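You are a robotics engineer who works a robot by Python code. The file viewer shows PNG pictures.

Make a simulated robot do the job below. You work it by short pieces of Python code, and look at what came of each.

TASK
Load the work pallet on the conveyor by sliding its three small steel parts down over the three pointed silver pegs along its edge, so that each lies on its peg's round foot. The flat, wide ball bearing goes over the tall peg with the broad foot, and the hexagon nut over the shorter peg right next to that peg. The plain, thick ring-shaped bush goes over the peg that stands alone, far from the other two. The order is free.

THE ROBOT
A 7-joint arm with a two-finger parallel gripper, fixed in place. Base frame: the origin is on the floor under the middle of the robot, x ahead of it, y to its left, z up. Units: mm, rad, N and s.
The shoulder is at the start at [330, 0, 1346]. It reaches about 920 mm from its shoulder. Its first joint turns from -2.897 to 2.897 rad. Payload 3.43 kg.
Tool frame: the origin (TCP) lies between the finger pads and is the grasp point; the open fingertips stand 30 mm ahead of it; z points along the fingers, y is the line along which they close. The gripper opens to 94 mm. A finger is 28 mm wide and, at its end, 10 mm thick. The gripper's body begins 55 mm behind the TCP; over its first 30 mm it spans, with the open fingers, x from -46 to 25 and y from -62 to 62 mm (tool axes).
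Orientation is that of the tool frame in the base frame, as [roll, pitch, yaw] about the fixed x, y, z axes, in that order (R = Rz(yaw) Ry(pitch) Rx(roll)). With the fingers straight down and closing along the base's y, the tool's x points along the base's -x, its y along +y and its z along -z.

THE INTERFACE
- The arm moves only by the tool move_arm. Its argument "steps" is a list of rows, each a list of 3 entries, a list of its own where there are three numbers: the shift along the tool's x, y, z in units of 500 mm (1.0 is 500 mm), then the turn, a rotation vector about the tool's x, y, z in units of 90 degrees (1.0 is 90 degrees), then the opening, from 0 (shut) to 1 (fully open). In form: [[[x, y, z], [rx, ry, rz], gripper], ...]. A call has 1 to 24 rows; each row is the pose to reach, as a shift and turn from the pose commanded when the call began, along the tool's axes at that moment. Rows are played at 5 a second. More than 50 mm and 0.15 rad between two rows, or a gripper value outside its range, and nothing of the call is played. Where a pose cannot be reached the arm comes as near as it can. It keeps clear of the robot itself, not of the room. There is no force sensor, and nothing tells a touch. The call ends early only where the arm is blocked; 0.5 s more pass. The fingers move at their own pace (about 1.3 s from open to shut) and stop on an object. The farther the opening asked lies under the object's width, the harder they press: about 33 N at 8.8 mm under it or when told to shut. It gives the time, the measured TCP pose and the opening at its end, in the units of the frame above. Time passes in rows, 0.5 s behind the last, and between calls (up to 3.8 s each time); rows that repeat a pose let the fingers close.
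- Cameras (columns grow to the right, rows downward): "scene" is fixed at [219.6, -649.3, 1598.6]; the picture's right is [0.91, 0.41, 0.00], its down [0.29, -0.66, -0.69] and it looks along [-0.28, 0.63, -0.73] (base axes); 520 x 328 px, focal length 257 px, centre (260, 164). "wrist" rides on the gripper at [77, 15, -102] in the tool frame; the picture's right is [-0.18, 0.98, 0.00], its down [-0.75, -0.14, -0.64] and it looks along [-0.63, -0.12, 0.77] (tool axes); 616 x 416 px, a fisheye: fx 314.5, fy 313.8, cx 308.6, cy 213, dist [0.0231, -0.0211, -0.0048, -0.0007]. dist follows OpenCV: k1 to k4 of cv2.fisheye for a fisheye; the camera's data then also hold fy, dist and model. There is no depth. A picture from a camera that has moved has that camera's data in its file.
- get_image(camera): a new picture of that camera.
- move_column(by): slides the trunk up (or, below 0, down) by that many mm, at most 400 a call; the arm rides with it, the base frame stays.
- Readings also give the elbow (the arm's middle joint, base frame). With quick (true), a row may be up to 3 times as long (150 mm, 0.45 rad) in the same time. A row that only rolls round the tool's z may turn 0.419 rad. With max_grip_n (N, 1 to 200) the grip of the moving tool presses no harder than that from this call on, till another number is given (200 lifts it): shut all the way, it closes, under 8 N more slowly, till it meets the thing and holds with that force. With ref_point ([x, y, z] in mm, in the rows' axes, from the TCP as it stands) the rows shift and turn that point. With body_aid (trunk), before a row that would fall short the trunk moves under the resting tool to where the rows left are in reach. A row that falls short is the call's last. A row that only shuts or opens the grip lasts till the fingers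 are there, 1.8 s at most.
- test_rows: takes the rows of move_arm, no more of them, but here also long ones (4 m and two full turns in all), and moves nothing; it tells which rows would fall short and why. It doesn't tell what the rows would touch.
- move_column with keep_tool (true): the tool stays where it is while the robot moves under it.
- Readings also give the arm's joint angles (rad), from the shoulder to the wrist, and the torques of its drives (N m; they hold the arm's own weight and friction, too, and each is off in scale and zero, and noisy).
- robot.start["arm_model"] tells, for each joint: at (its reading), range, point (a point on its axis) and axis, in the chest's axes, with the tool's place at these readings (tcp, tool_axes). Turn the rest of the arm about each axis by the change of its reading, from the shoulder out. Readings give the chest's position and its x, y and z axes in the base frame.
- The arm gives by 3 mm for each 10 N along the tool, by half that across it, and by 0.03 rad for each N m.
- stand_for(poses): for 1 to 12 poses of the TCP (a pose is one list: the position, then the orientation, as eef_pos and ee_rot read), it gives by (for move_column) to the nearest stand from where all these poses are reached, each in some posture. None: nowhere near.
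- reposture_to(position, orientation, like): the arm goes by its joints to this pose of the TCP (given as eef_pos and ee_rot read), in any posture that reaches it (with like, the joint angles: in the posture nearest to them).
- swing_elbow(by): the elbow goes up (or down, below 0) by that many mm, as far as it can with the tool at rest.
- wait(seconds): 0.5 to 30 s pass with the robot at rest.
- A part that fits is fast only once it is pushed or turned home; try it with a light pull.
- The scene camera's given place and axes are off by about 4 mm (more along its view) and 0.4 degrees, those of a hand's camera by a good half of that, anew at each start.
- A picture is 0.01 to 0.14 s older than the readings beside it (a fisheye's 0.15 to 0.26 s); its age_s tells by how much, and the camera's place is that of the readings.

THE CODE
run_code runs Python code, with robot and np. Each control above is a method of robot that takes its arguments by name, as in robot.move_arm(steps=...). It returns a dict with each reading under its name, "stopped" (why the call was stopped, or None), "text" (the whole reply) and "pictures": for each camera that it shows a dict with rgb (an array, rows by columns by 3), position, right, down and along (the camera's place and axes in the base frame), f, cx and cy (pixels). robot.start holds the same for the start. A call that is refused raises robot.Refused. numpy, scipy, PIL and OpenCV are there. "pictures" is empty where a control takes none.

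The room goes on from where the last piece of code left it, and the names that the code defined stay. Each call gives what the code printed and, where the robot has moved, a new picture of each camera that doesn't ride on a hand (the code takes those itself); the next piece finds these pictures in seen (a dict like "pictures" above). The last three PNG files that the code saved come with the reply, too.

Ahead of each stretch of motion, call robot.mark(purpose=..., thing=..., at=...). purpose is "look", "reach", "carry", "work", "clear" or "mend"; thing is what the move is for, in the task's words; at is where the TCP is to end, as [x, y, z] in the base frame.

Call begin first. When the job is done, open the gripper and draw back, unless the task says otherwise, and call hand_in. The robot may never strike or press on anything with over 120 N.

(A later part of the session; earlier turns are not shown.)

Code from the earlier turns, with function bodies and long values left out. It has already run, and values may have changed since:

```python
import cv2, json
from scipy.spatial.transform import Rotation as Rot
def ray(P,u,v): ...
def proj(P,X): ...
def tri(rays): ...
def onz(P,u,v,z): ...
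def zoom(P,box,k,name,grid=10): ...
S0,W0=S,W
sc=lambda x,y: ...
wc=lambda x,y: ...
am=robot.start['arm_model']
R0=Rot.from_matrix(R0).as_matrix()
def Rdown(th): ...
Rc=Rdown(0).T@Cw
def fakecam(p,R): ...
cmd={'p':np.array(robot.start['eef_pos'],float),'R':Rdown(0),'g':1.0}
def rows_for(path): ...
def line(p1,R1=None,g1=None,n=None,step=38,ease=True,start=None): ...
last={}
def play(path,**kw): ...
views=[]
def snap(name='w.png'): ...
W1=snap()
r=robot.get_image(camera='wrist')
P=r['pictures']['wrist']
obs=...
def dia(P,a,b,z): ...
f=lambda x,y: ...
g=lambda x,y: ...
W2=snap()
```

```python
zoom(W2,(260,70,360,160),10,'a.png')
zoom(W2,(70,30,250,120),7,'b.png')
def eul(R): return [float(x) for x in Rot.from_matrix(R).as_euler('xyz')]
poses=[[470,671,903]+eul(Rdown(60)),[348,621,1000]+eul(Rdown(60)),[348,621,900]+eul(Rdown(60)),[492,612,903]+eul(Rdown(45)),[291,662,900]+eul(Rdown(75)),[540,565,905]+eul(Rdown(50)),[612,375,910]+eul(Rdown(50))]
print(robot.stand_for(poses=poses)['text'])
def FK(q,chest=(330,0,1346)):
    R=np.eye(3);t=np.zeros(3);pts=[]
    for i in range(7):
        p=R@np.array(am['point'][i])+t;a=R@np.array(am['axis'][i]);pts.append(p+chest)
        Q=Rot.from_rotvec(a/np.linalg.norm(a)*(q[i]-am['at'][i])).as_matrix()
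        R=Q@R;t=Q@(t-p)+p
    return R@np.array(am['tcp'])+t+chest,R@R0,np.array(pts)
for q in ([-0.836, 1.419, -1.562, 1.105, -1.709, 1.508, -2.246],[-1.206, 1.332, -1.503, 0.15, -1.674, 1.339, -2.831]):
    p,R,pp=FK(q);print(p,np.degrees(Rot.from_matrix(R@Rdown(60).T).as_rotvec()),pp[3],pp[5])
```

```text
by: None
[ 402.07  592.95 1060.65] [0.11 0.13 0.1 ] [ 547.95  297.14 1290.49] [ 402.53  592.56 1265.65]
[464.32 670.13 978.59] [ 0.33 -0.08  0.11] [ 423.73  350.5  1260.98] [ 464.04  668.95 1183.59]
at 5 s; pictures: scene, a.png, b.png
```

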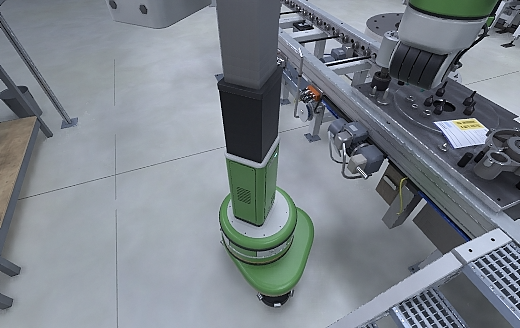

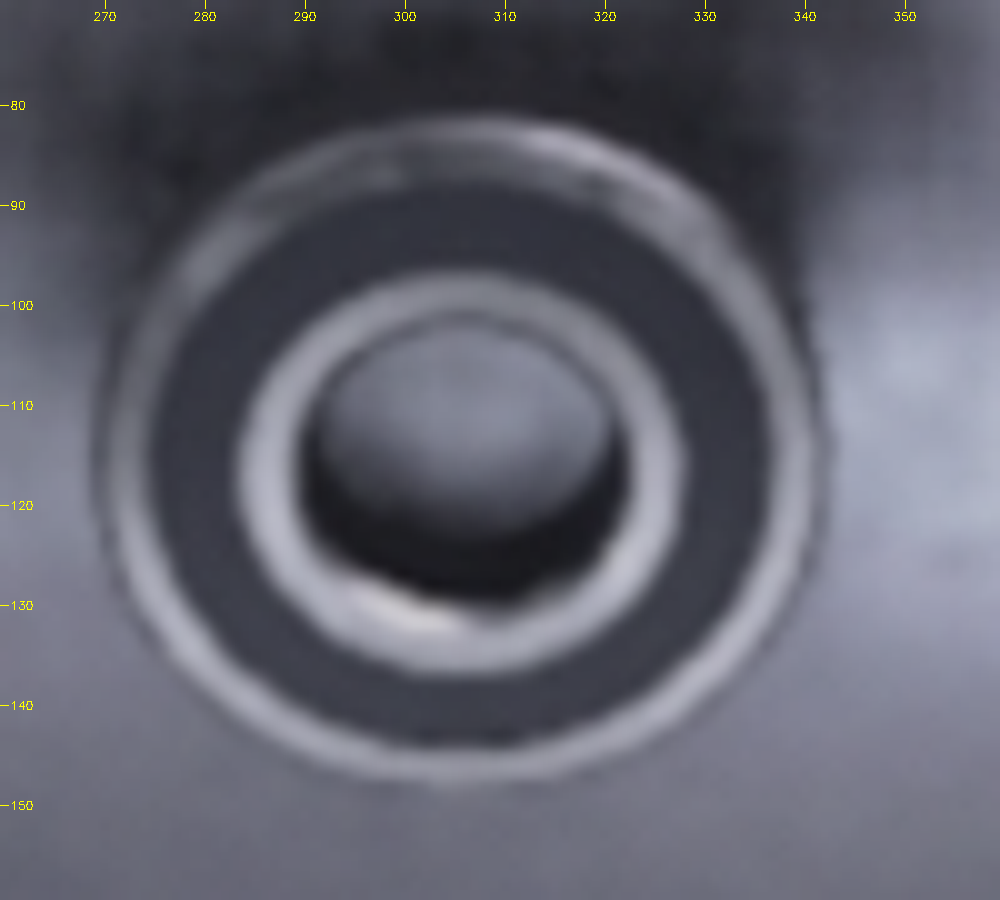

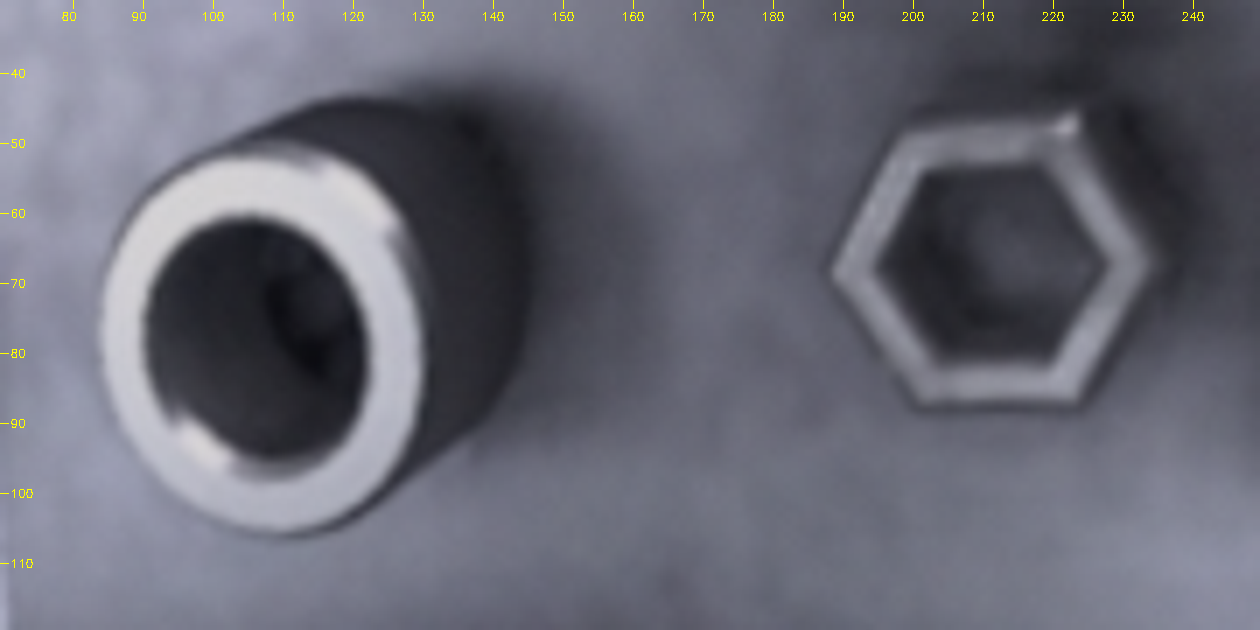

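```python
for p in poses: print(p[:3],robot.stand_for(poses=[p])['text'])
obs['brg'][2]=(305.7,116.6);obs['nut'][2]=(211.2,67.5);obs['bush'][2]=(106.4,78.4)
obs['paperB'][2]=(68.3,64.3);obs['paperC']={1:(145.5,257),2:(94,253)}
for n in('brg','nut','bush','paperB','paperC'):
    print(n,*tri([ray(views[k],*obs[n][k]) for k in (1,2)]))
# automatic matches
def match(A,B,mask):
    sift=cv2.SIFT_create(contrastThreshold=0.008)
    g=lambda P:cv2.createCLAHE(3,(6,6)).apply(cv2.cvtColor(P['rgb'],cv2.COLOR_RGB2GRAY))
    ka,da=sift.detectAndCompute(g(A),mask);kb,db=sift.detectAndCompute(g(B),mask)
    out=[]
    for m,n in cv2.BFMatcher().knnMatch(da,db,k=2):
        if m.distance<0.75*n.distance:
            a=ka[m.queryIdx].pt;b=kb[m.trainIdx].pt
            X,e=tri([ray(A,*a),ray(B,*b)])
            if e[0]<3 and np.hypot(a[0]-b[0],a[1]-b[1])>5: out.append((a,b,X,e[0]))
    return out
mask=np.zeros((416,616),np.uint8);mask[:262]=255;mask[:, :110]=255
mm=match(W1,W2,mask)
for a,b,X,e in mm:print(np.array(a),np.array(b),X,e)
```

```text
[470, 671, 903] by: None
[348, 621, 1000] by: -100.0
[348, 621, 900] by: -200.0
[492, 612, 903] by: -200.0
[291, 662, 900] by: -200.0
[540, 565, 905] by: -200.0
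[612, 375, 910] by: 0.0
brg [468.4  668.83 892.56] [1.16, 1.16]
nut [490.55 604.88 888.44] [0.86, 0.86]
bush [541.79 553.73 897.13] [0.14, 0.14]
paperB [568.25 511.32 878.67] [0.14, 0.14]
paperC [765.38 625.96 869.29] [1.82, 1.82]
[ 45.84 288.76] [  6.4  286.33] [1124.11  502.26  863.69] 1.07
[52.06 35.1 ] [316.16 256.78] [ 353.53  534.74 1167.52] 1.19
[ 58.66 287.15] [ 17.9  286.04] [1080.94  529.61  858.91] 0.16
[ 66.94 227.64] [  9.98 214.27] [839.89 491.62 862.4 ] 0.79
[ 67.38 224.38] [ 10.37 210.57] [836.41 489.38 859.06] 1.01
[69.4  34.29] [314.54 251.17] [ 352.91  535.66 1169.79] 1.83
[ 72.22 312.1 ] [ 37.87 314.97] [1189.94  591.82  852.13] 0.49
[ 74.36 242.91] [ 14.42 229.37] [819.4  516.9  887.71] 1.21
[ 77.02 183.95] [ 15.01 155.37] [745.69 471.44 848.16] 0.5
[ 77.2  232.84] [ 17.34 219.2 ] [810.79 512.84 875.92] 0.31
[ 81.36 131.83] [ 52.78 113.89] [1038.24  325.83  456.1 ] 2.41
[ 81.85 234.7 ] [ 21.94 221.27] [806.01 521.06 876.29] 0.2
[ 86.44 236.6 ] [ 26.64 223.47] [802.05 529.09 876.36] 0.1
[ 91.14 202.04] [ 23.73 176.27] [722.53 508.   876.67] 0.11
[ 96.78 255.7 ] [ 39.56 246.99] [818.37 559.94 883.6 ] 0.48
[ 97.45 239.94] [ 37.57 227.61] [788.62 546.96 877.83] 0.16
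[ 97.45 239.94] [ 37.57 227.61] [788.62 546.96 877.83] 0.16
[ 98.08 150.92] [ 22.71 102.61] [631.91 481.64 881.29] 0.22
[101.38 249.7 ] [ 42.18 239.12] [793.55 560.23 884.6 ] 0.45
[102.65 241.91] [ 42.98 232.19] [785.16 556.13 878.66] 1.4
[104.42 231.22] [ 42.89 217.96] [763.54 548.86 875.27] 1.32
[106.63 207.03] [ 39.97 181.09] [709.57 530.55 876.4 ] 0.58
[108.01 233.05] [ 46.6 219.1] [759.05 554.58 876.53] 0.66
[110.4  231.02] [ 48.46 215.41] [749.93 555.43 876.92] 0.19
[111.99 220.68] [ 46.93 200.17] [722.46 548.   880.26] 0.2
[118.54 243.36] [ 59.34 231.89] [761.31 576.59 878.52] 0.23
[118.54 243.36] [ 59.34 231.89] [761.31 576.59 878.52] 0.23
[120.3  224.86] [ 56.23 204.22] [716.2  560.74 881.44] 0.87
[123.08 239.09] [ 63.34 225.73] [746.83 577.88 877.3 ] 0.02
[123.39 156.04] [ 48.12 105.32] [611.13 511.69 882.4 ] 0.17
[126.68 153.36] [46.59 98.77] [594.15 514.04 894.95] 0.26
[127.34 207.89] [ 61.49 182.44] [686.43 554.9  875.53] 0.19
[128.95 158.05] [ 56.2  107.77] [612.21 518.24 877.27] 0.49
[129.43 231.32] [ 67.81 214.56] [720.08 577.41 879.  ] 0.1
[131.01 228.02] [ 69.58 210.47] [716.08 576.65 875.83] 0.08
[131.31 213.81] [ 65.76 189.69] [685.73 563.69 879.95] 0.07
[131.53 248.5 ] [ 74.28 238.11] [752.13 596.75 878.57] 0.1
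[131.62 219.  ] [ 67.83 197.62] [697.24 568.89 877.44] 0.09
[135.15 161.92] [ 62.32 112.62] [609.07 527.15 879.5 ] 0.24
[136.99 170.76] [ 65.62 124.89] [617.73 535.3  879.39] 0.55
[138.32 166.21] [ 66.03 118.81] [611.04 533.31 879.78] 0.1
[236.   149.92] [190.28  73.38] [500.86 597.75 893.82] 0.92
[237.14 146.05] [192.08  67.83] [498.11 596.08 891.59] 0.8
[285.68 244.51] [272.91 233.19] [580.35 750.52 859.34] 0.13
[290.99 229.73] [281.8  209.81] [553.04 733.42 861.3 ] 1.06
[298.08 198.05] [287.96 148.53] [483.12 670.68 915.86] 0.67
[307.52 240.99] [306.32 227.77] [554.8  769.25 854.39] 1.2
[311.38 240.85] [312.48 227.58] [543.2  764.2  865.97] 1.52
[311.85 223.97] [312.29 201.17] [520.27 737.27 871.23] 1.1
[312.06 246.59] [313.61 235.42] [536.5  757.38 886.08] 1.55
[312.79 232.26] [313.37 213.84] [527.36 747.29 873.49] 0.97
[314.06 237.9 ] [315.09 222.71] [534.32 758.14 870.79] 0.92
[315.51  26.3 ] [314.55  54.06] [ 310.57  456.67 2004.41] 1.8
[319.49 241.44] [323.61 227.82] [523.17 755.27 887.27] 1.15
[323.89 235.58] [329.41 218.5 ] [513.1  750.96 886.73] 0.78
[331.14 242.44] [340.17 229.38] [509.63 760.29 894.33] 0.87
[332.98 231.45] [343.57 212.23] [498.04 749.44 891.35] 0.96
[334.12 219.74] [345.54 193.85] [488.15 739.41 885.94] 0.95
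[337.03 234.22] [349.2  215.76] [493.92 750.82 897.73] 0.64
[337.09 238.52] [349.16 223.9 ] [501.88 762.62 891.06] 1.02
[337.6  218.83] [350.91 192.7 ] [484.41 741.44 885.47] 1.03
[343.26 225.94] [358.57 204.42] [486.6  755.54 884.78] 0.94
[352.15 238.69] [370.86 224.33] [488.17 774.95 891.15] 0.91
[353.56 256.49] [342.66 257.96] [ 242.91  337.65 1364.93] 0.47
[366.84 107.47] [395.69  16.36] [380.78 658.06 864.26] 0.83
[371.15 247.38] [292.07 256.32] [ 366.07  560.09 1141.4 ] 2.3
[433.21 135.95] [483.93  81.74] [338.65 754.91 830.35] 2.46
[454.86 232.5 ] [420.8  238.06] [ 330.03  235.83 1419.87] 1.04
[477.82 149.56] [559.08  84.15] [310.52 740.69 913.6 ] 0.64
[499.09 145.56] [582.79  75.11] [290.31 742.41 921.02] 1.32
[522.56 104.12] [ 94.05 401.58] [ 322.92  588.82 1093.75] 1.01
at 5 s; pictures: scene
```

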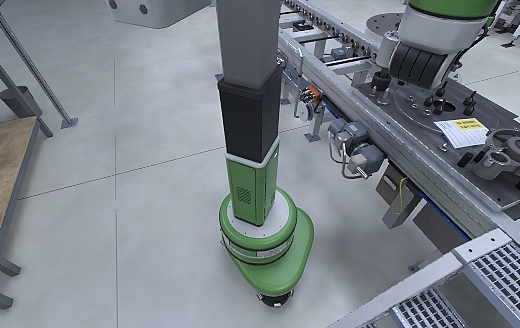

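```python
def Rt_(th,tilt=0): return Rdown(th)@Rot.from_euler('y',-tilt,degrees=True).as_matrix()
print(Rt_(60,10)[:,2])
for th in (30,45,60):
    for tl in (0,2,4,8):
        print(th,tl,robot.stand_for(poses=[[468,669,909]+eul(Rt_(th,tl))])['text'])
print(robot.test_rows(steps=rows_for([((468,669,909),Rdown(60),.68)]))['text'])
for d in (0,5,10,15):print(d,robot.stand_for(poses=[[468-.2*d,669-d,909]+eul(Rt_(60,0))])['text'])
```

```text
[ 0.09  0.15 -0.98]
30 0 by: None
30 2 by: -200.0
30 4 by: -200.0
30 8 by: -200.0
45 0 by: None
45 2 by: -200.0
45 4 by: -200.0
45 8 by: -200.0
60 0 by: None
60 2 by: -200.0
60 4 by: -200.0
60 8 by: -200.0
would fall short: row 1 (row 1: joint 4 at its end (1 is at the shoulder); short by 57.0 mm and 0.0 rad; the last pose is in reach with the trunk moved by -50.0 mm; with body_aid the robot looks for a place from which the rows are in reach)
0 by: None
5 by: -200.0
10 by: -200.0
15 by: -200.0
at 5 s; pictures: scene
```

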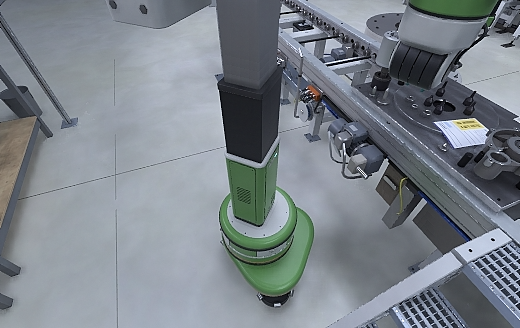

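```python
robot.mark(purpose='reach',thing='ball bearing',at=[468,669,910])
r=robot.move_column(by=-170,keep_tool=True);print(r['text']);last.clear();last.update(r)
W3=snap()
print(FK(r['joint angles'],np.array([330,0,1176]))[0])
zoom(W3,(260,70,360,160),10,'a.png')
```

```text
t: 7.1
eef_pos: [465.9, 670.5, 980.5]
ee_rot: [3.141, 0.002, -2.092]
opening: 63.5
joint angles: [-1.087, 1.421, -1.511, 0.405, -1.684, 1.454, -2.695]
joint torques: [-1.1, 25.58, 4.43, 0.35, 1.06, -0.02, -0.03]
elbow: [468.2, 345.3, 1226.6]
out of reach, approached as far as the arm can: row 1
trunk travel left (down, up): [-473.0, 137.0]
chest position: [329.8, -0.2, 1280.1]
chest axes: [[1.0, 0.0, -0.0002], [0.0, 1.0, -0.0002], [0.0002, 0.0002, 1.0]]
view 3 campos [ 413.   611.9 1083.4] tc [  76.99   16.4  -103.06] rot err(deg) [ 0.12 -0.05 -0.1 ]
[465.13 670.42 876.55]
at 7 s; pictures: scene, w.png, a.png
```

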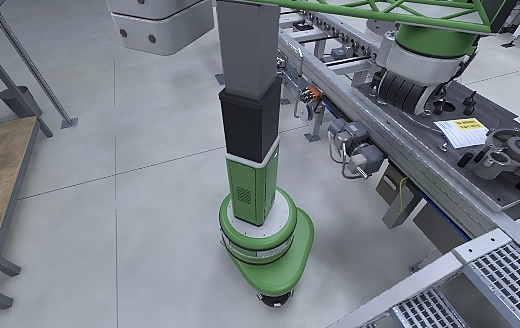

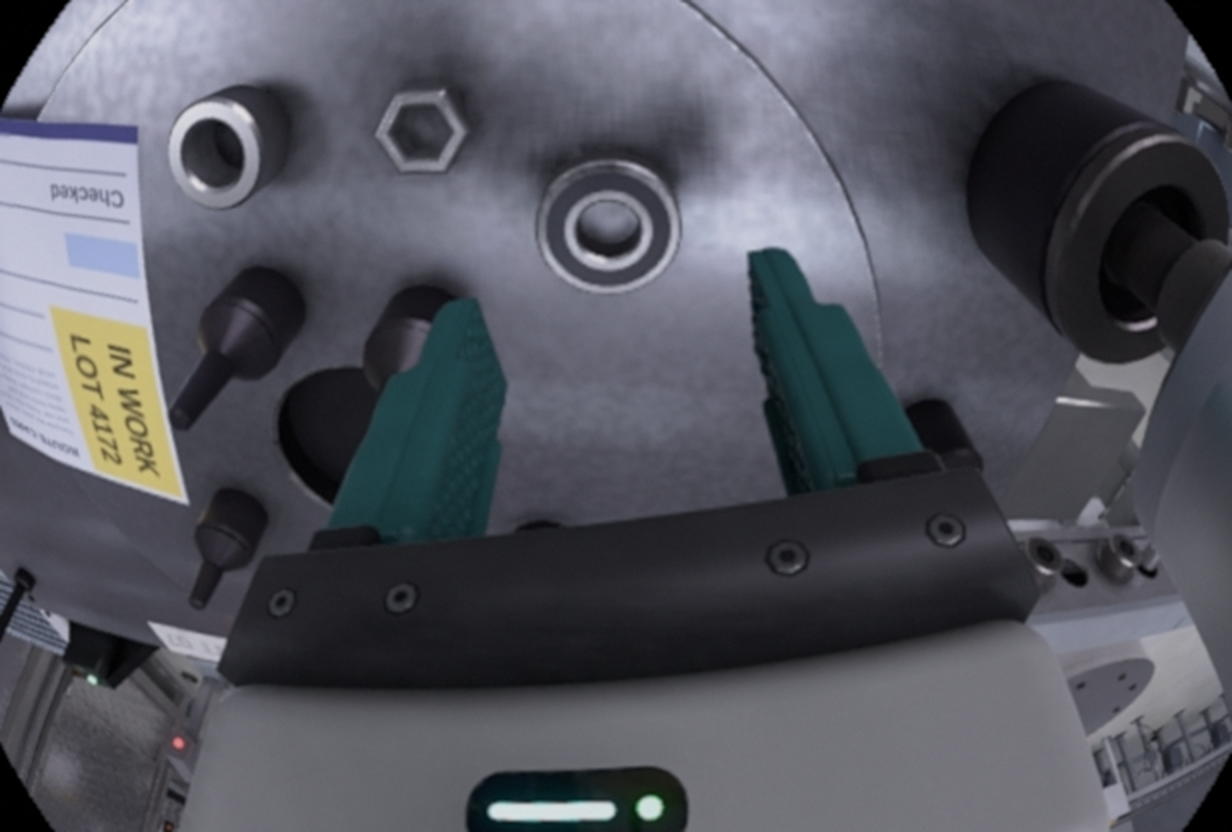

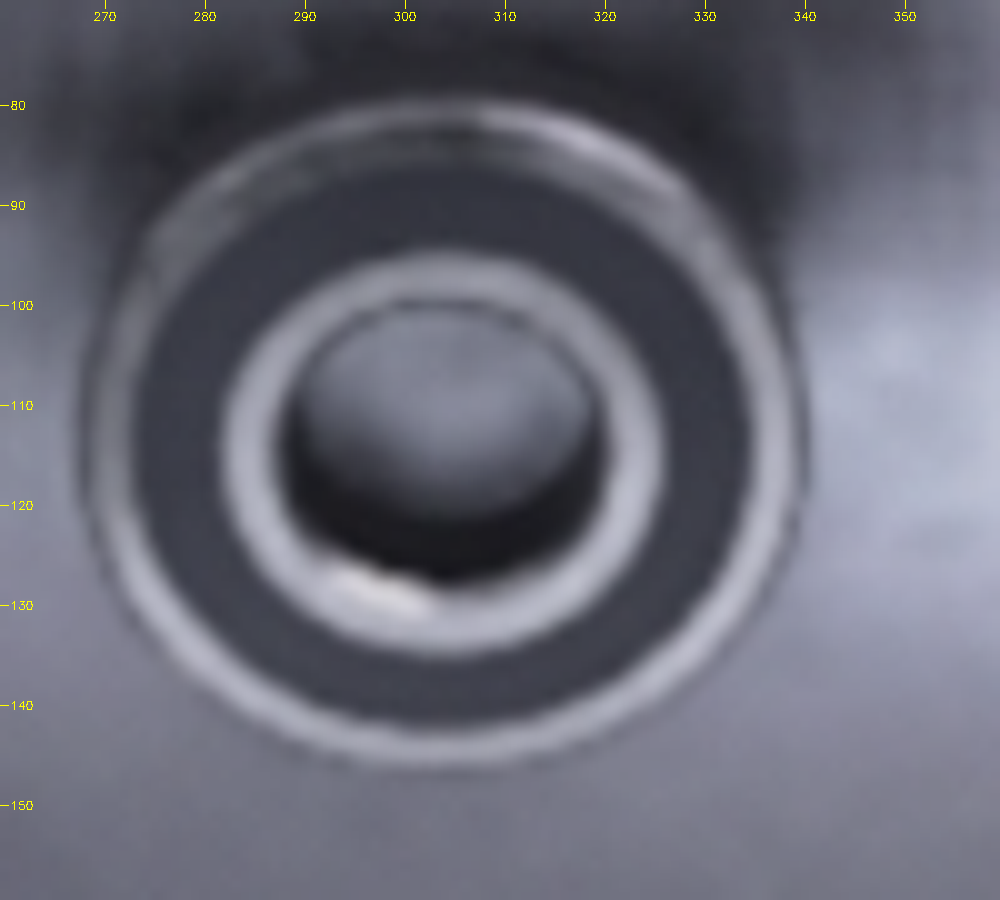

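```python
zoom(W3,(190,110,450,280),5,'a.png')
zoom(W1,(170,110,470,280),5,'b.png')
TC=dict(W0);TC.update(position=np.array([77,15,-102.5]),right=Rc[:,0],down=Rc[:,1],along=Rc[:,2])
for op in (63.5,83.8,94.1):
    print(op,[proj(TC,[x,s*op/2,30])[0] for s in(-1,1) for x in (14,0,-14)])
```

```text
63.5 [array([236.82, 148.56]), array([245.13, 172.39]), array([252.92, 194.21]), array([369.34, 126.39]), array([371.66, 152.39]), array([373.51, 176.12])]
83.8 [array([217.62, 152.51]), array([226.61, 175.77]), array([235.09, 197.1 ]), array([390.77, 123.63]), array([392.07, 149.66]), array([392.93, 173.45])]
94.1 [array([208.2 , 154.52]), array([217.5 , 177.47]), array([226.31, 198.55]), array([401.48, 122.35]), array([402.28, 148.35]), array([402.65, 172.14])]
at 7 s; pictures: a.png, b.png
```

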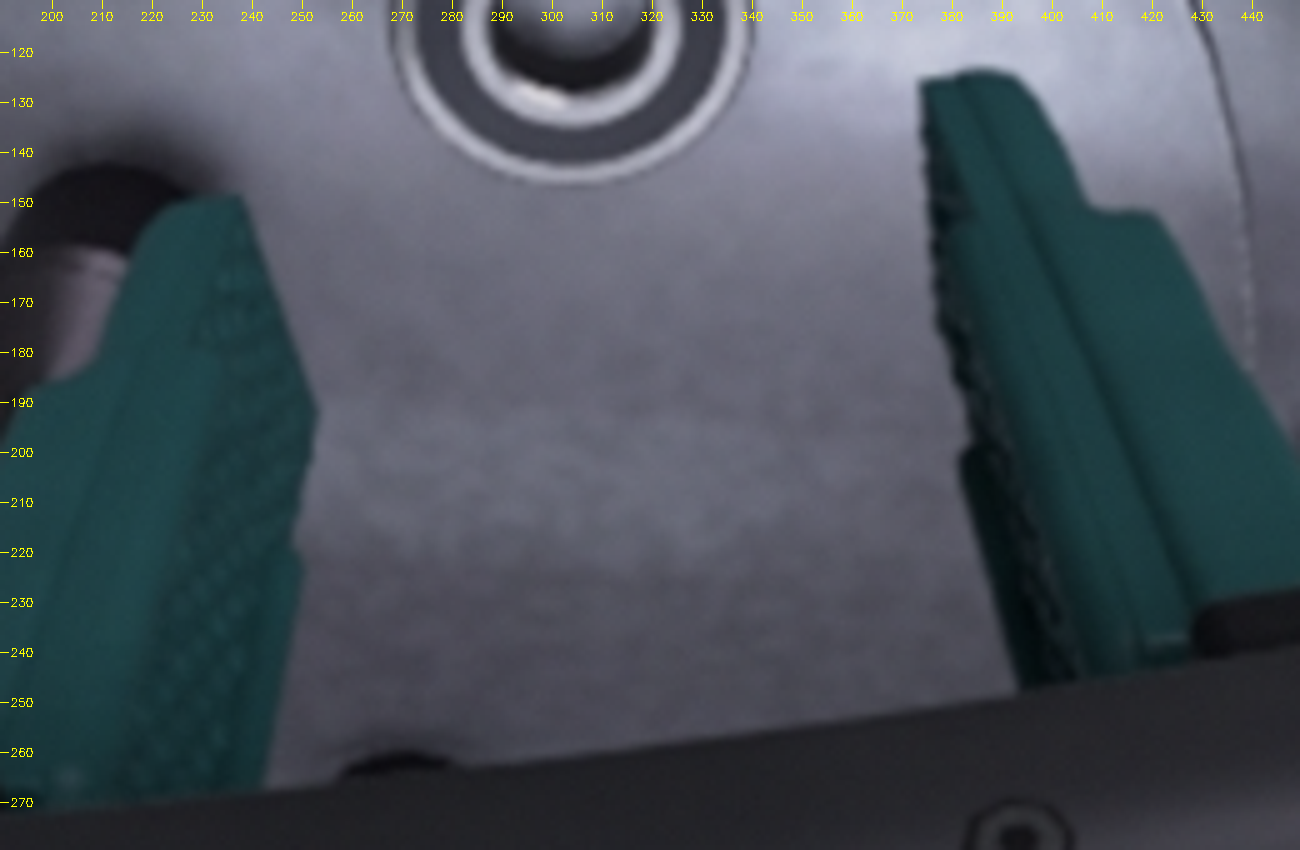

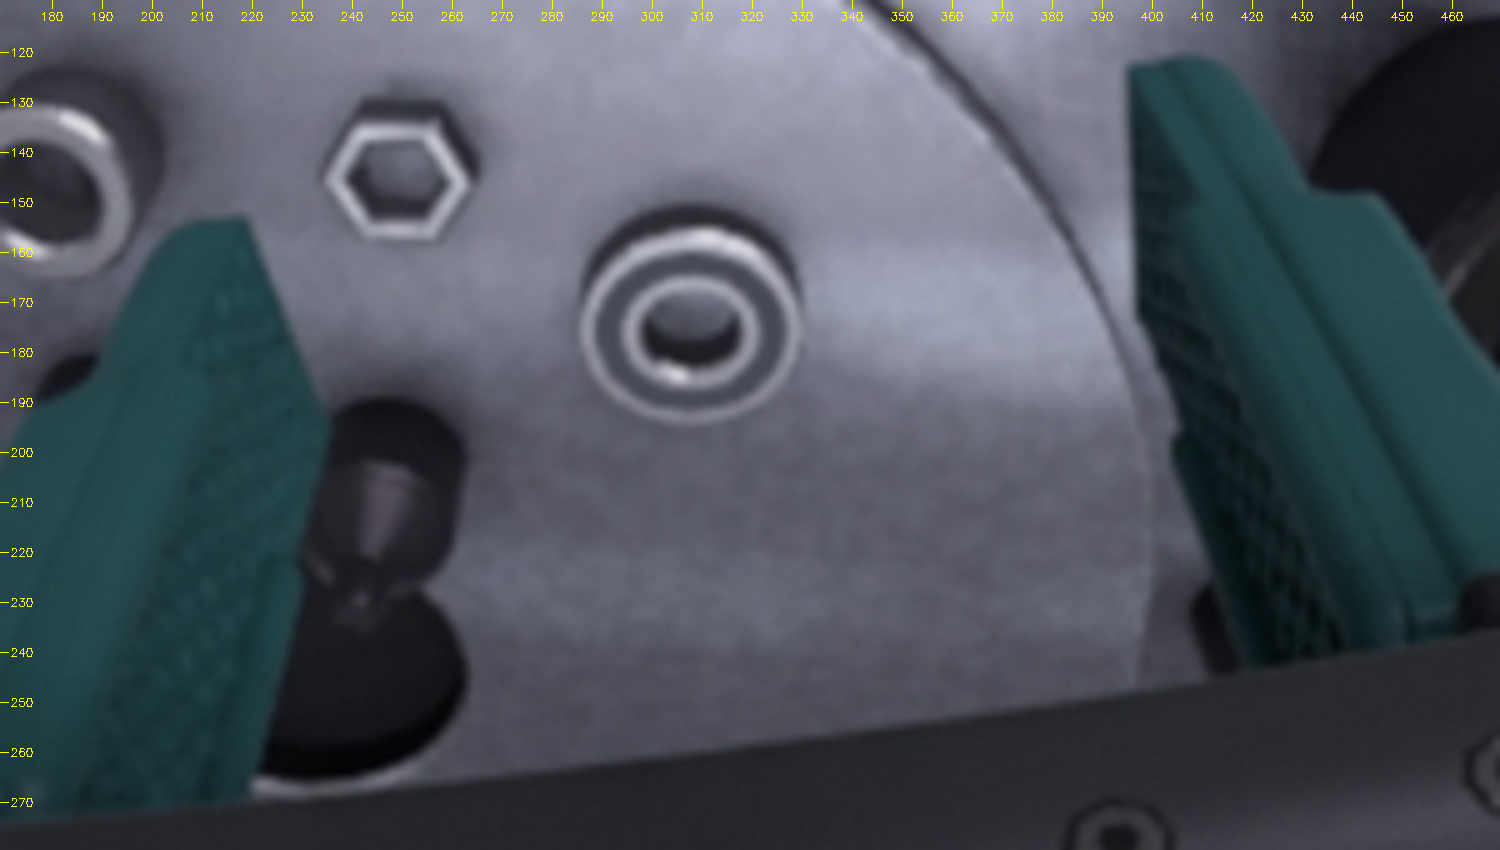

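```python
from scipy.optimize import least_squares
obs['brg'][3]=(303.7,114.7)
W0['eef']=np.array(robot.start['eef_pos']);W0['Rt']=Rdown(0)
for i,(a,b,X,e) in enumerate(mm):
    if X[0]>590 and 868<X[2]<884 and e<0.6: obs['m%d'%i]={1:a,2:b}
for i,(a,b,X,e) in enumerate(match(W2,W3,mask)): pass
TC0=np.array([77,15,-102.5])
fing=[((1,-1),63.5,(238,148.8)),((-1,-1),63.5,(253,191.5)),((1,1),63.5,(373.3,125.3)),((1,-1),83.8,(218.7,152.8)),((-1,-1),83.8,(235.5,195)),((1,1),83.8,(395,122.7)),((-1,1),83.8,(396.7,172.5))]
BA={}
def camof(p,R,m):
    P=dict(W0);C=R@Rot.from_rotvec(m[3:6]).as_matrix()@Rc;P.update(position=p+R@(TC0+m[:3]),right=C[:,0],down=C[:,1],along=C[:,2]);return P
def bundle(show=True):
    names=[n for n,o in obs.items() if len([k for k in o if k!='s'])>=2]
    vs=sorted({k for n in names for k in obs[n] if k!='s'})
    X0=[tri([ray(views[k],*uv) for k,uv in obs[n].items() if k!='s'])[0] for n in names]
    x0=np.r_[np.zeros(6),13.5,0.,np.zeros(3),np.zeros(6*len(vs)),np.ravel(X0)]
    def unpack(x):
        m=x[:6];off=x[8:11];d=x[11:11+6*len(vs)].reshape(-1,6);X=x[11+6*len(vs):].reshape(-1,3)
        T={k:(views[k]['position']-views[k]['Rt']@TC0+d[i,:3],Rot.from_rotvec(d[i,3:]).as_matrix()@views[k]['Rt']) for i,k in enumerate(vs)}
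        return m,off,d,X,T
    def res(x):
        m,off,d,X,T=unpack(x);r=[m[:3]/2.3,m[3:]/0.004,[(x[6]-14)/1,x[7]/.7],off/5]
        Pc=camof(np.zeros(3),np.eye(3),m)
        for (sx,sy),op,uv in fing:r.append((proj(Pc,[sx*x[6],sy*(op+x[7])/2,30])[0]-uv)/0.7)
        for i,k in enumerate(vs):
            p,R=T[k];r+= [d[i,:3]/1.3,d[i,3:]/0.0012,(p-views[k]['eef'])/1.3]
            if views[k].get('usecmd',k in(1,2)):r.append((p-views[k]['cmd'][0]-off)/1.2)
            P=camof(p,R,m);idx=[j for j,n in enumerate(names) if k in obs[n]]
            r.append(((proj(P,X[idx])-np.array([obs[names[j]][k] for j in idx]))/0.5).ravel())
        return np.concatenate(r)
    s=least_squares(res,x0,x_scale='jac',loss='soft_l1',f_scale=2)
    m,off,d,X,T=unpack(s.x);cov=np.linalg.inv(s.jac.T@s.jac);sd=np.sqrt(np.diag(cov))[11+6*len(vs):].reshape(-1,3)
    BA.update(m=m,off=off,T=T,X=dict(zip(names,X)),cam={k:camof(*T[k],m) for k in vs})
    if show:
        print('cost',s.cost,len(s.fun),'mount',m[:3],np.degrees(m[3:]),s.x[6:8],'off',off)
        for k in vs:print(k,T[k][0],T[k][0]-views[k]['cmd'][0],np.degrees(Rot.from_matrix(T[k][1]@views[k]['cmd'][1].T).as_rotvec()))
        for n,x,e in zip(names,X,sd):
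            if n[0]!='m':print(n,x,e)
        print('paper z',np.median([x[2] for n,x in zip(names,X) if n[0]=='m']))
bundle()
P=BA['cam'][2];z=BA['X']['brg'][2]
print('OD',dia(P,(270,117),(341.5,116),z),'ID',dia(P,(289.3,116.7),(322.3,116.5),z))
```

```text
cost 19.469504859881546 211 mount [-0.98 -1.7   1.12] [-0.09 -0.07 -0.1 ] [13.38  0.69] off [1.76 2.7  3.09]
0 [ 191.62  351.89 1139.92] [0.62 0.79 0.72] [ 0.02 -0.   -0.  ]
1 [ 402.5   592.66 1062.85] [2.5  2.66 2.85] [-0.02  0.18 -0.07]
2 [466.13 669.89 978.5 ] [1.13 2.89 3.5 ] [ 0.28 -0.09 -0.1 ]
3 [465.46 671.12 980.91] [0.46 4.12 5.91] [ 0.12 -0.06 -0.1 ]
brg [468.49 669.51 890.79] [1.28 1.22 3.16]
nut [490.26 605.34 887.88] [1.53 0.89 3.2 ]
bush [541.56 554.48 896.43] [1.99 1.03 2.87]
tf [347.65 619.89 871.32] [0.99 1.14 2.9 ]
tt [347.64 620.54 942.81] [0.91 1.11 2.44]
sf [290.92 660.96 871.5 ] [0.99 1.31 2.73]
st [291.12 660.12 921.6 ] [0.94 1.26 2.37]
hole [219.2  714.68 862.44] [1.13 1.6  2.76]
paperB [568.48 512.11 877.21] [2.27 1.34 3.02]
paperC [762.51 626.89 870.2 ] [6.78 1.61 4.7 ]
paper z 877.4632003504613
OD 45.85019744410153 ID 21.107256455462913
at 7 s; pictures: none, as the robot has not moved
```

```python
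robot.mark(purpose='reach',thing='ball bearing',at=[468.5,669.5,911])
r=robot.move_column(by=-46);print(r['text']);last.clear();last.update(r)
cmd['p']=BA['T'][3][0]-BA['off']+[0,0,-46]
W4=snap()
zoom(W4,(230,90,390,210),8,'a.png')
```

```text
t: 8.3
eef_pos: [465.6, 670.0, 935.0]
ee_rot: [3.141, 0.004, -2.092]
opening: 63.5
joint angles: [-1.086, 1.419, -1.499, 0.41, -1.698, 1.457, -2.693]
joint torques: [-0.6, 25.4, 4.92, 0.86, 1.07, -0.16, 0.1]
elbow: [465.8, 340.2, 1178.9]
trunk travel left (down, up): [-427.0, 183.0]
chest position: [330.7, -0.7, 1232.9]
chest axes: [[1.0, 0.0, -0.0001], [0.0, 1.0, -0.0002], [0.0001, 0.0002, 1.0]]
view 4 campos [ 414.7  611.4 1035.9] tc [  75.98   14.61 -101.09] rot err(deg) [ 0.08 -0.13 -0.04]
at 8 s; pictures: scene, w.png, a.png
```

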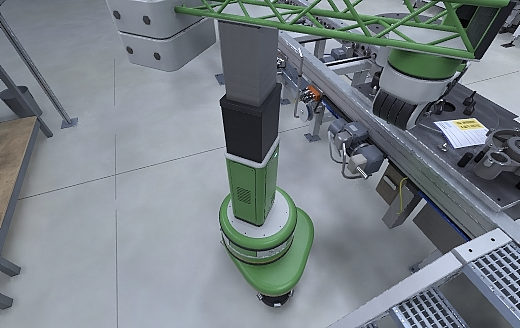

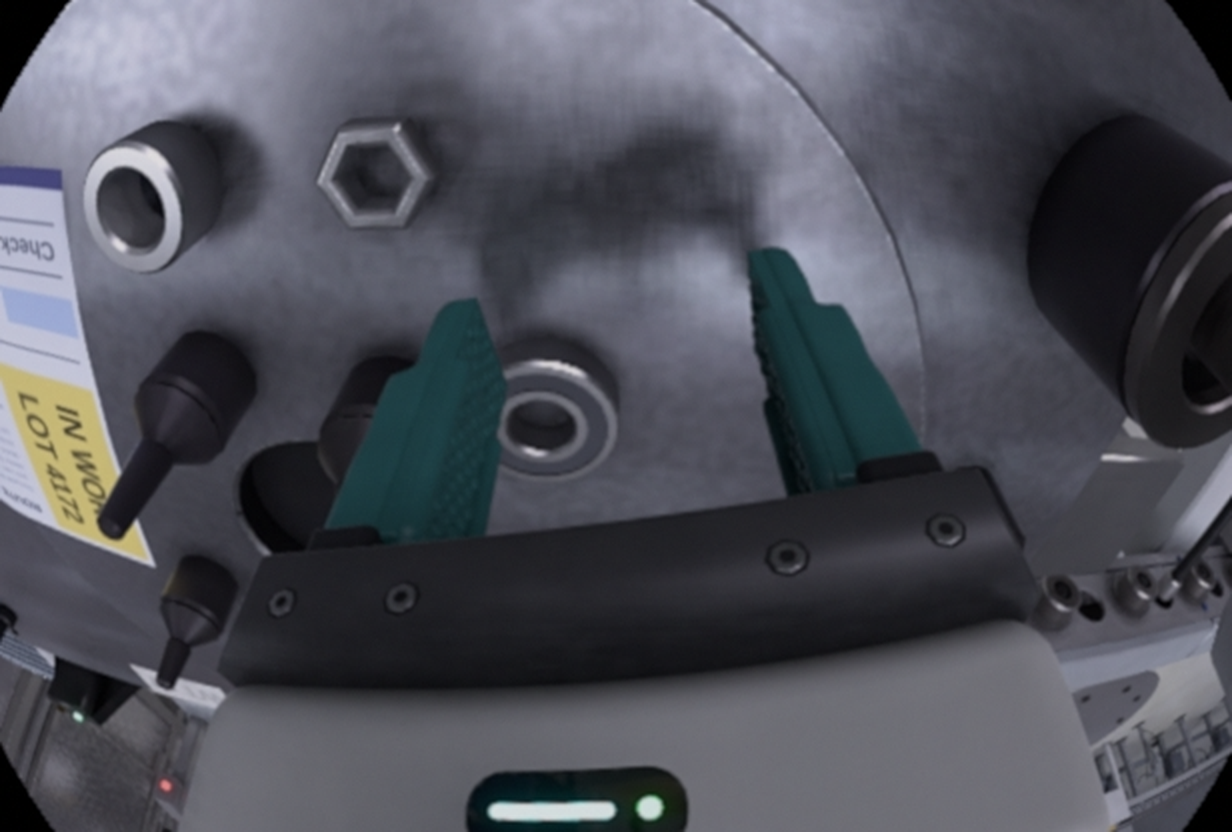

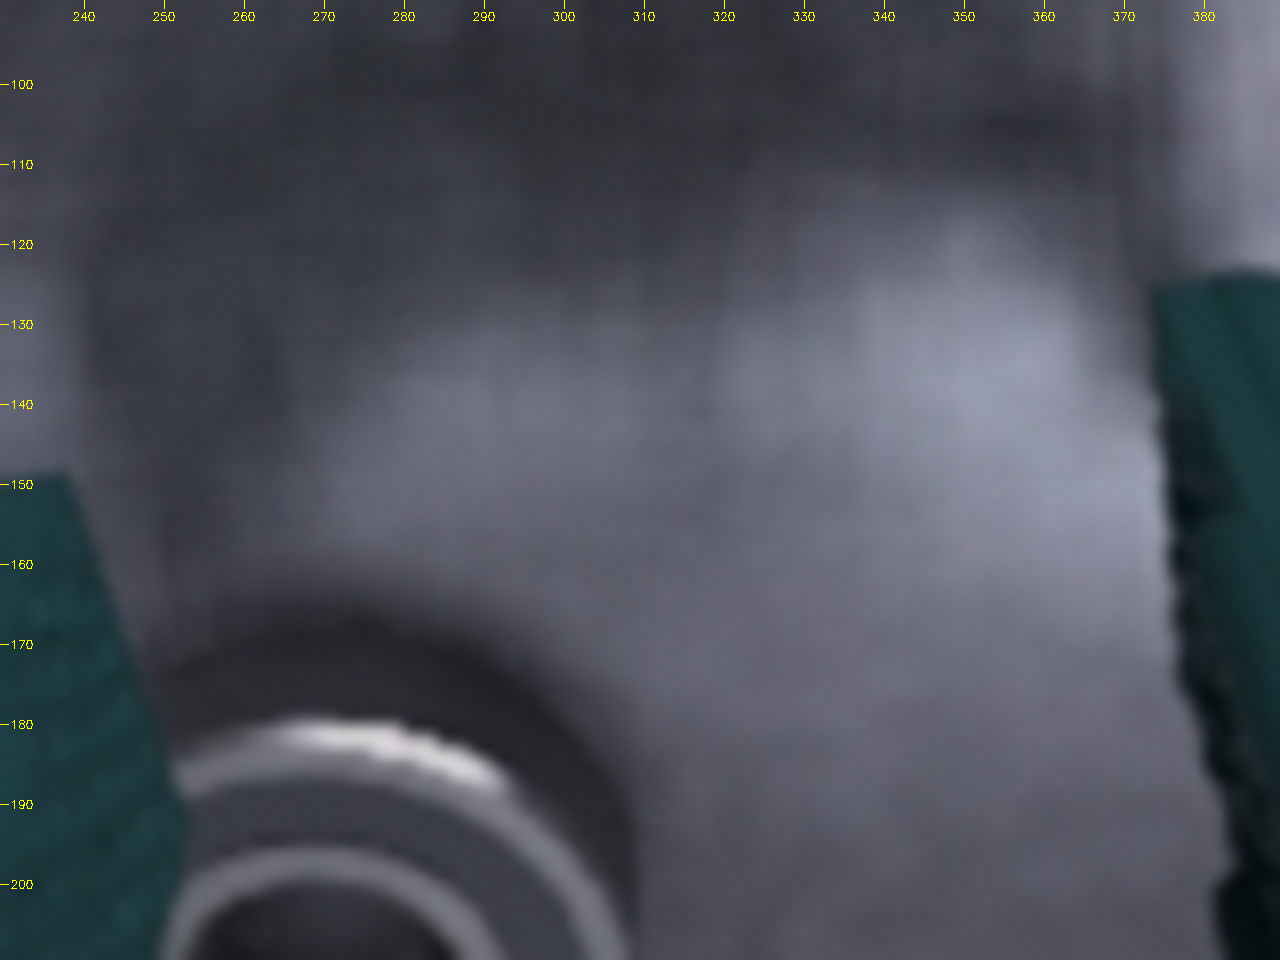

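```python
W4b=robot.get_image(camera='wrist')['pictures']['wrist']
print(np.abs(W4b['rgb'].astype(float)-W4['rgb']).mean(),W4b['position'])
zoom(W4b,(220,155,330,255),10,'a.png')
zoom(W4b,(30,45,230,145),7,'b.png')
P=camof(W4['position']-W4['Rt']@TC0,W4['Rt'],BA['m'])
for n in('brg','nut','bush','paperB','paperC'):print(n,proj(P,BA['X'][n]))
print(onz(P,270.3,213,890.8))
zoom(seen['scene'],(360,60,470,170),9,'c.png')
```

```text
4.396750385031635 [ 414.7  611.4 1035.7]
brg [[304.84 148.67]]
nut [[186.97  88.44]]
bush [[ 67.05 102.94]]
paperB [[31.48 84.01]]
paperC [[ 77.95 280.6 ]]
[512.83 689.   890.8 ]
at 8 s; pictures: a.png, b.png, c.png
```

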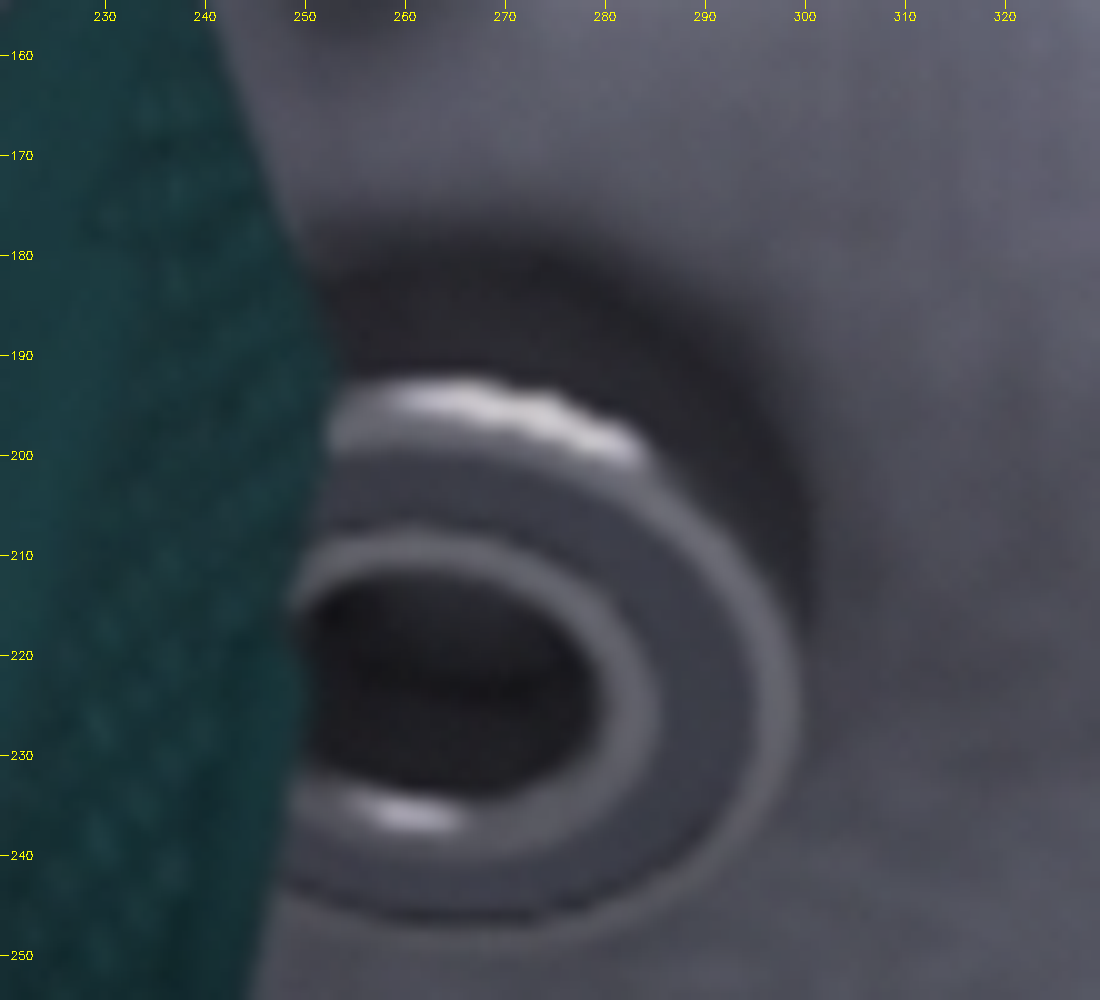

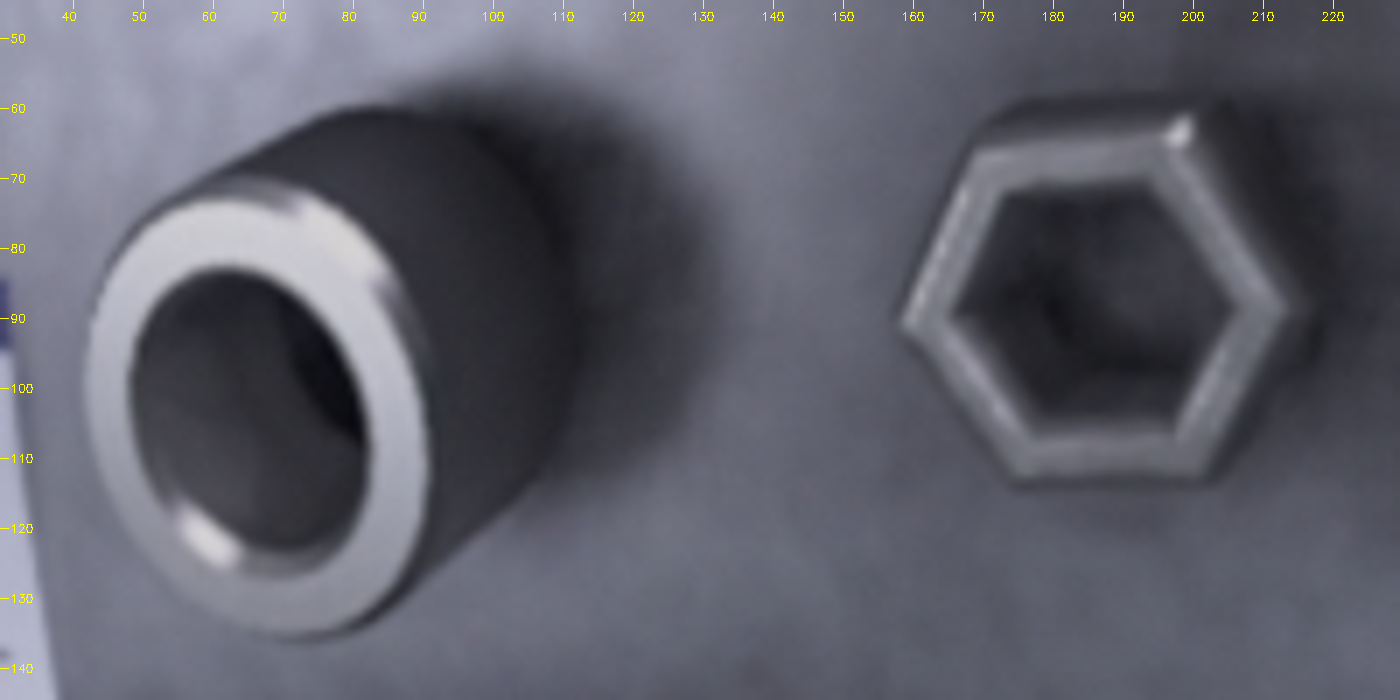

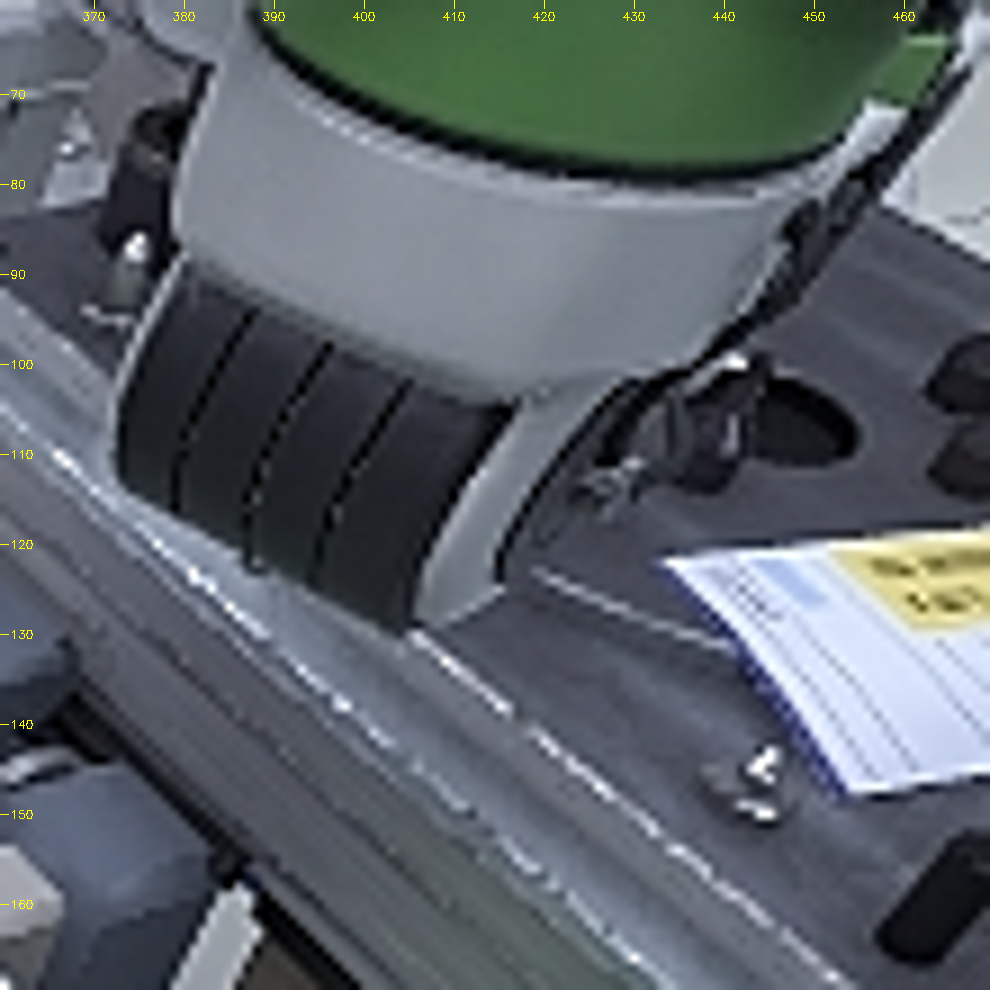

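```python
W4c=robot.get_image(camera='wrist')['pictures']['wrist']
print(np.abs(W4c['rgb'].astype(float)-W4b['rgb']).mean(),np.abs(W4c['rgb'].astype(float)-W4b['rgb'])[170:260,240:320].mean(),W4c['position'])
W4['rgb_first']=W4['rgb'];W4['rgb']=W4c['rgb']
def gam(P,g=0.55):
    Q=dict(P);Q['rgb']=(255*(P['rgb']/255.)**g).astype(np.uint8);return Q
zoom(gam(W4),(30,150,330,350),4,'a.png')
zoom(gam(W3),(70,120,300,310),5,'b.png')
zoom(gam(W1),(160,170,290,280),8,'c.png')
obs['nut'][4]=(185.8,88.6);obs['bush'][4]=(65.3,104.7);obs['nut'][3]=(210.5,65.3)
del obs['nut'][3]
bundle()
print(onz(BA['cam'][4],263.6,223.7,BA['X']['brg'][2]))
```

```text
9.166093021561771 8.18212962962963 [ 414.7  611.4 1035.7]
cost 21.643260839131656 224 mount [-0.91 -1.7   1.15] [-0.1  -0.09 -0.09] [13.38  0.69] off [1.8  2.57 3.32]
0 [ 191.67  351.92 1139.99] [0.67 0.82 0.79] [ 0.03 -0.01 -0.  ]
1 [ 402.62  592.67 1062.93] [2.62 2.67 2.93] [-0.02  0.18 -0.07]
2 [466.09 669.62 978.91] [1.09 2.62 3.91] [ 0.27 -0.1  -0.1 ]
3 [465.53 671.02 980.9 ] [0.53 4.02 5.9 ] [ 0.12 -0.06 -0.1 ]
4 [465.88 670.65 933.71] [2.18 2.23 1.88] [ 0.09 -0.12 -0.05]
brg [468.38 669.21 891.48] [1.23 1.18 3.12]
nut [489.87 605.02 888.79] [1.48 0.78 3.08]
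bush [540.53 554.72 898.63] [1.67 0.97 2.32]
tf [347.81 619.9  871.58] [0.93 1.11 2.89]
tt [347.79 620.53 943.05] [0.86 1.1  2.43]
sf [291.11 660.97 871.73] [0.94 1.29 2.72]
st [291.3  660.11 921.81] [0.9  1.25 2.36]
hole [219.41 714.68 862.65] [1.1  1.58 2.74]
paperB [567.81 512.27 878.44] [2.16 1.3  2.85]
paperC [760.9  626.56 871.64] [6.59 1.51 4.53]
paper z 878.7988337423538
[521.21 692.09 891.48]
at 8 s; pictures: a.png, b.png, c.png
```

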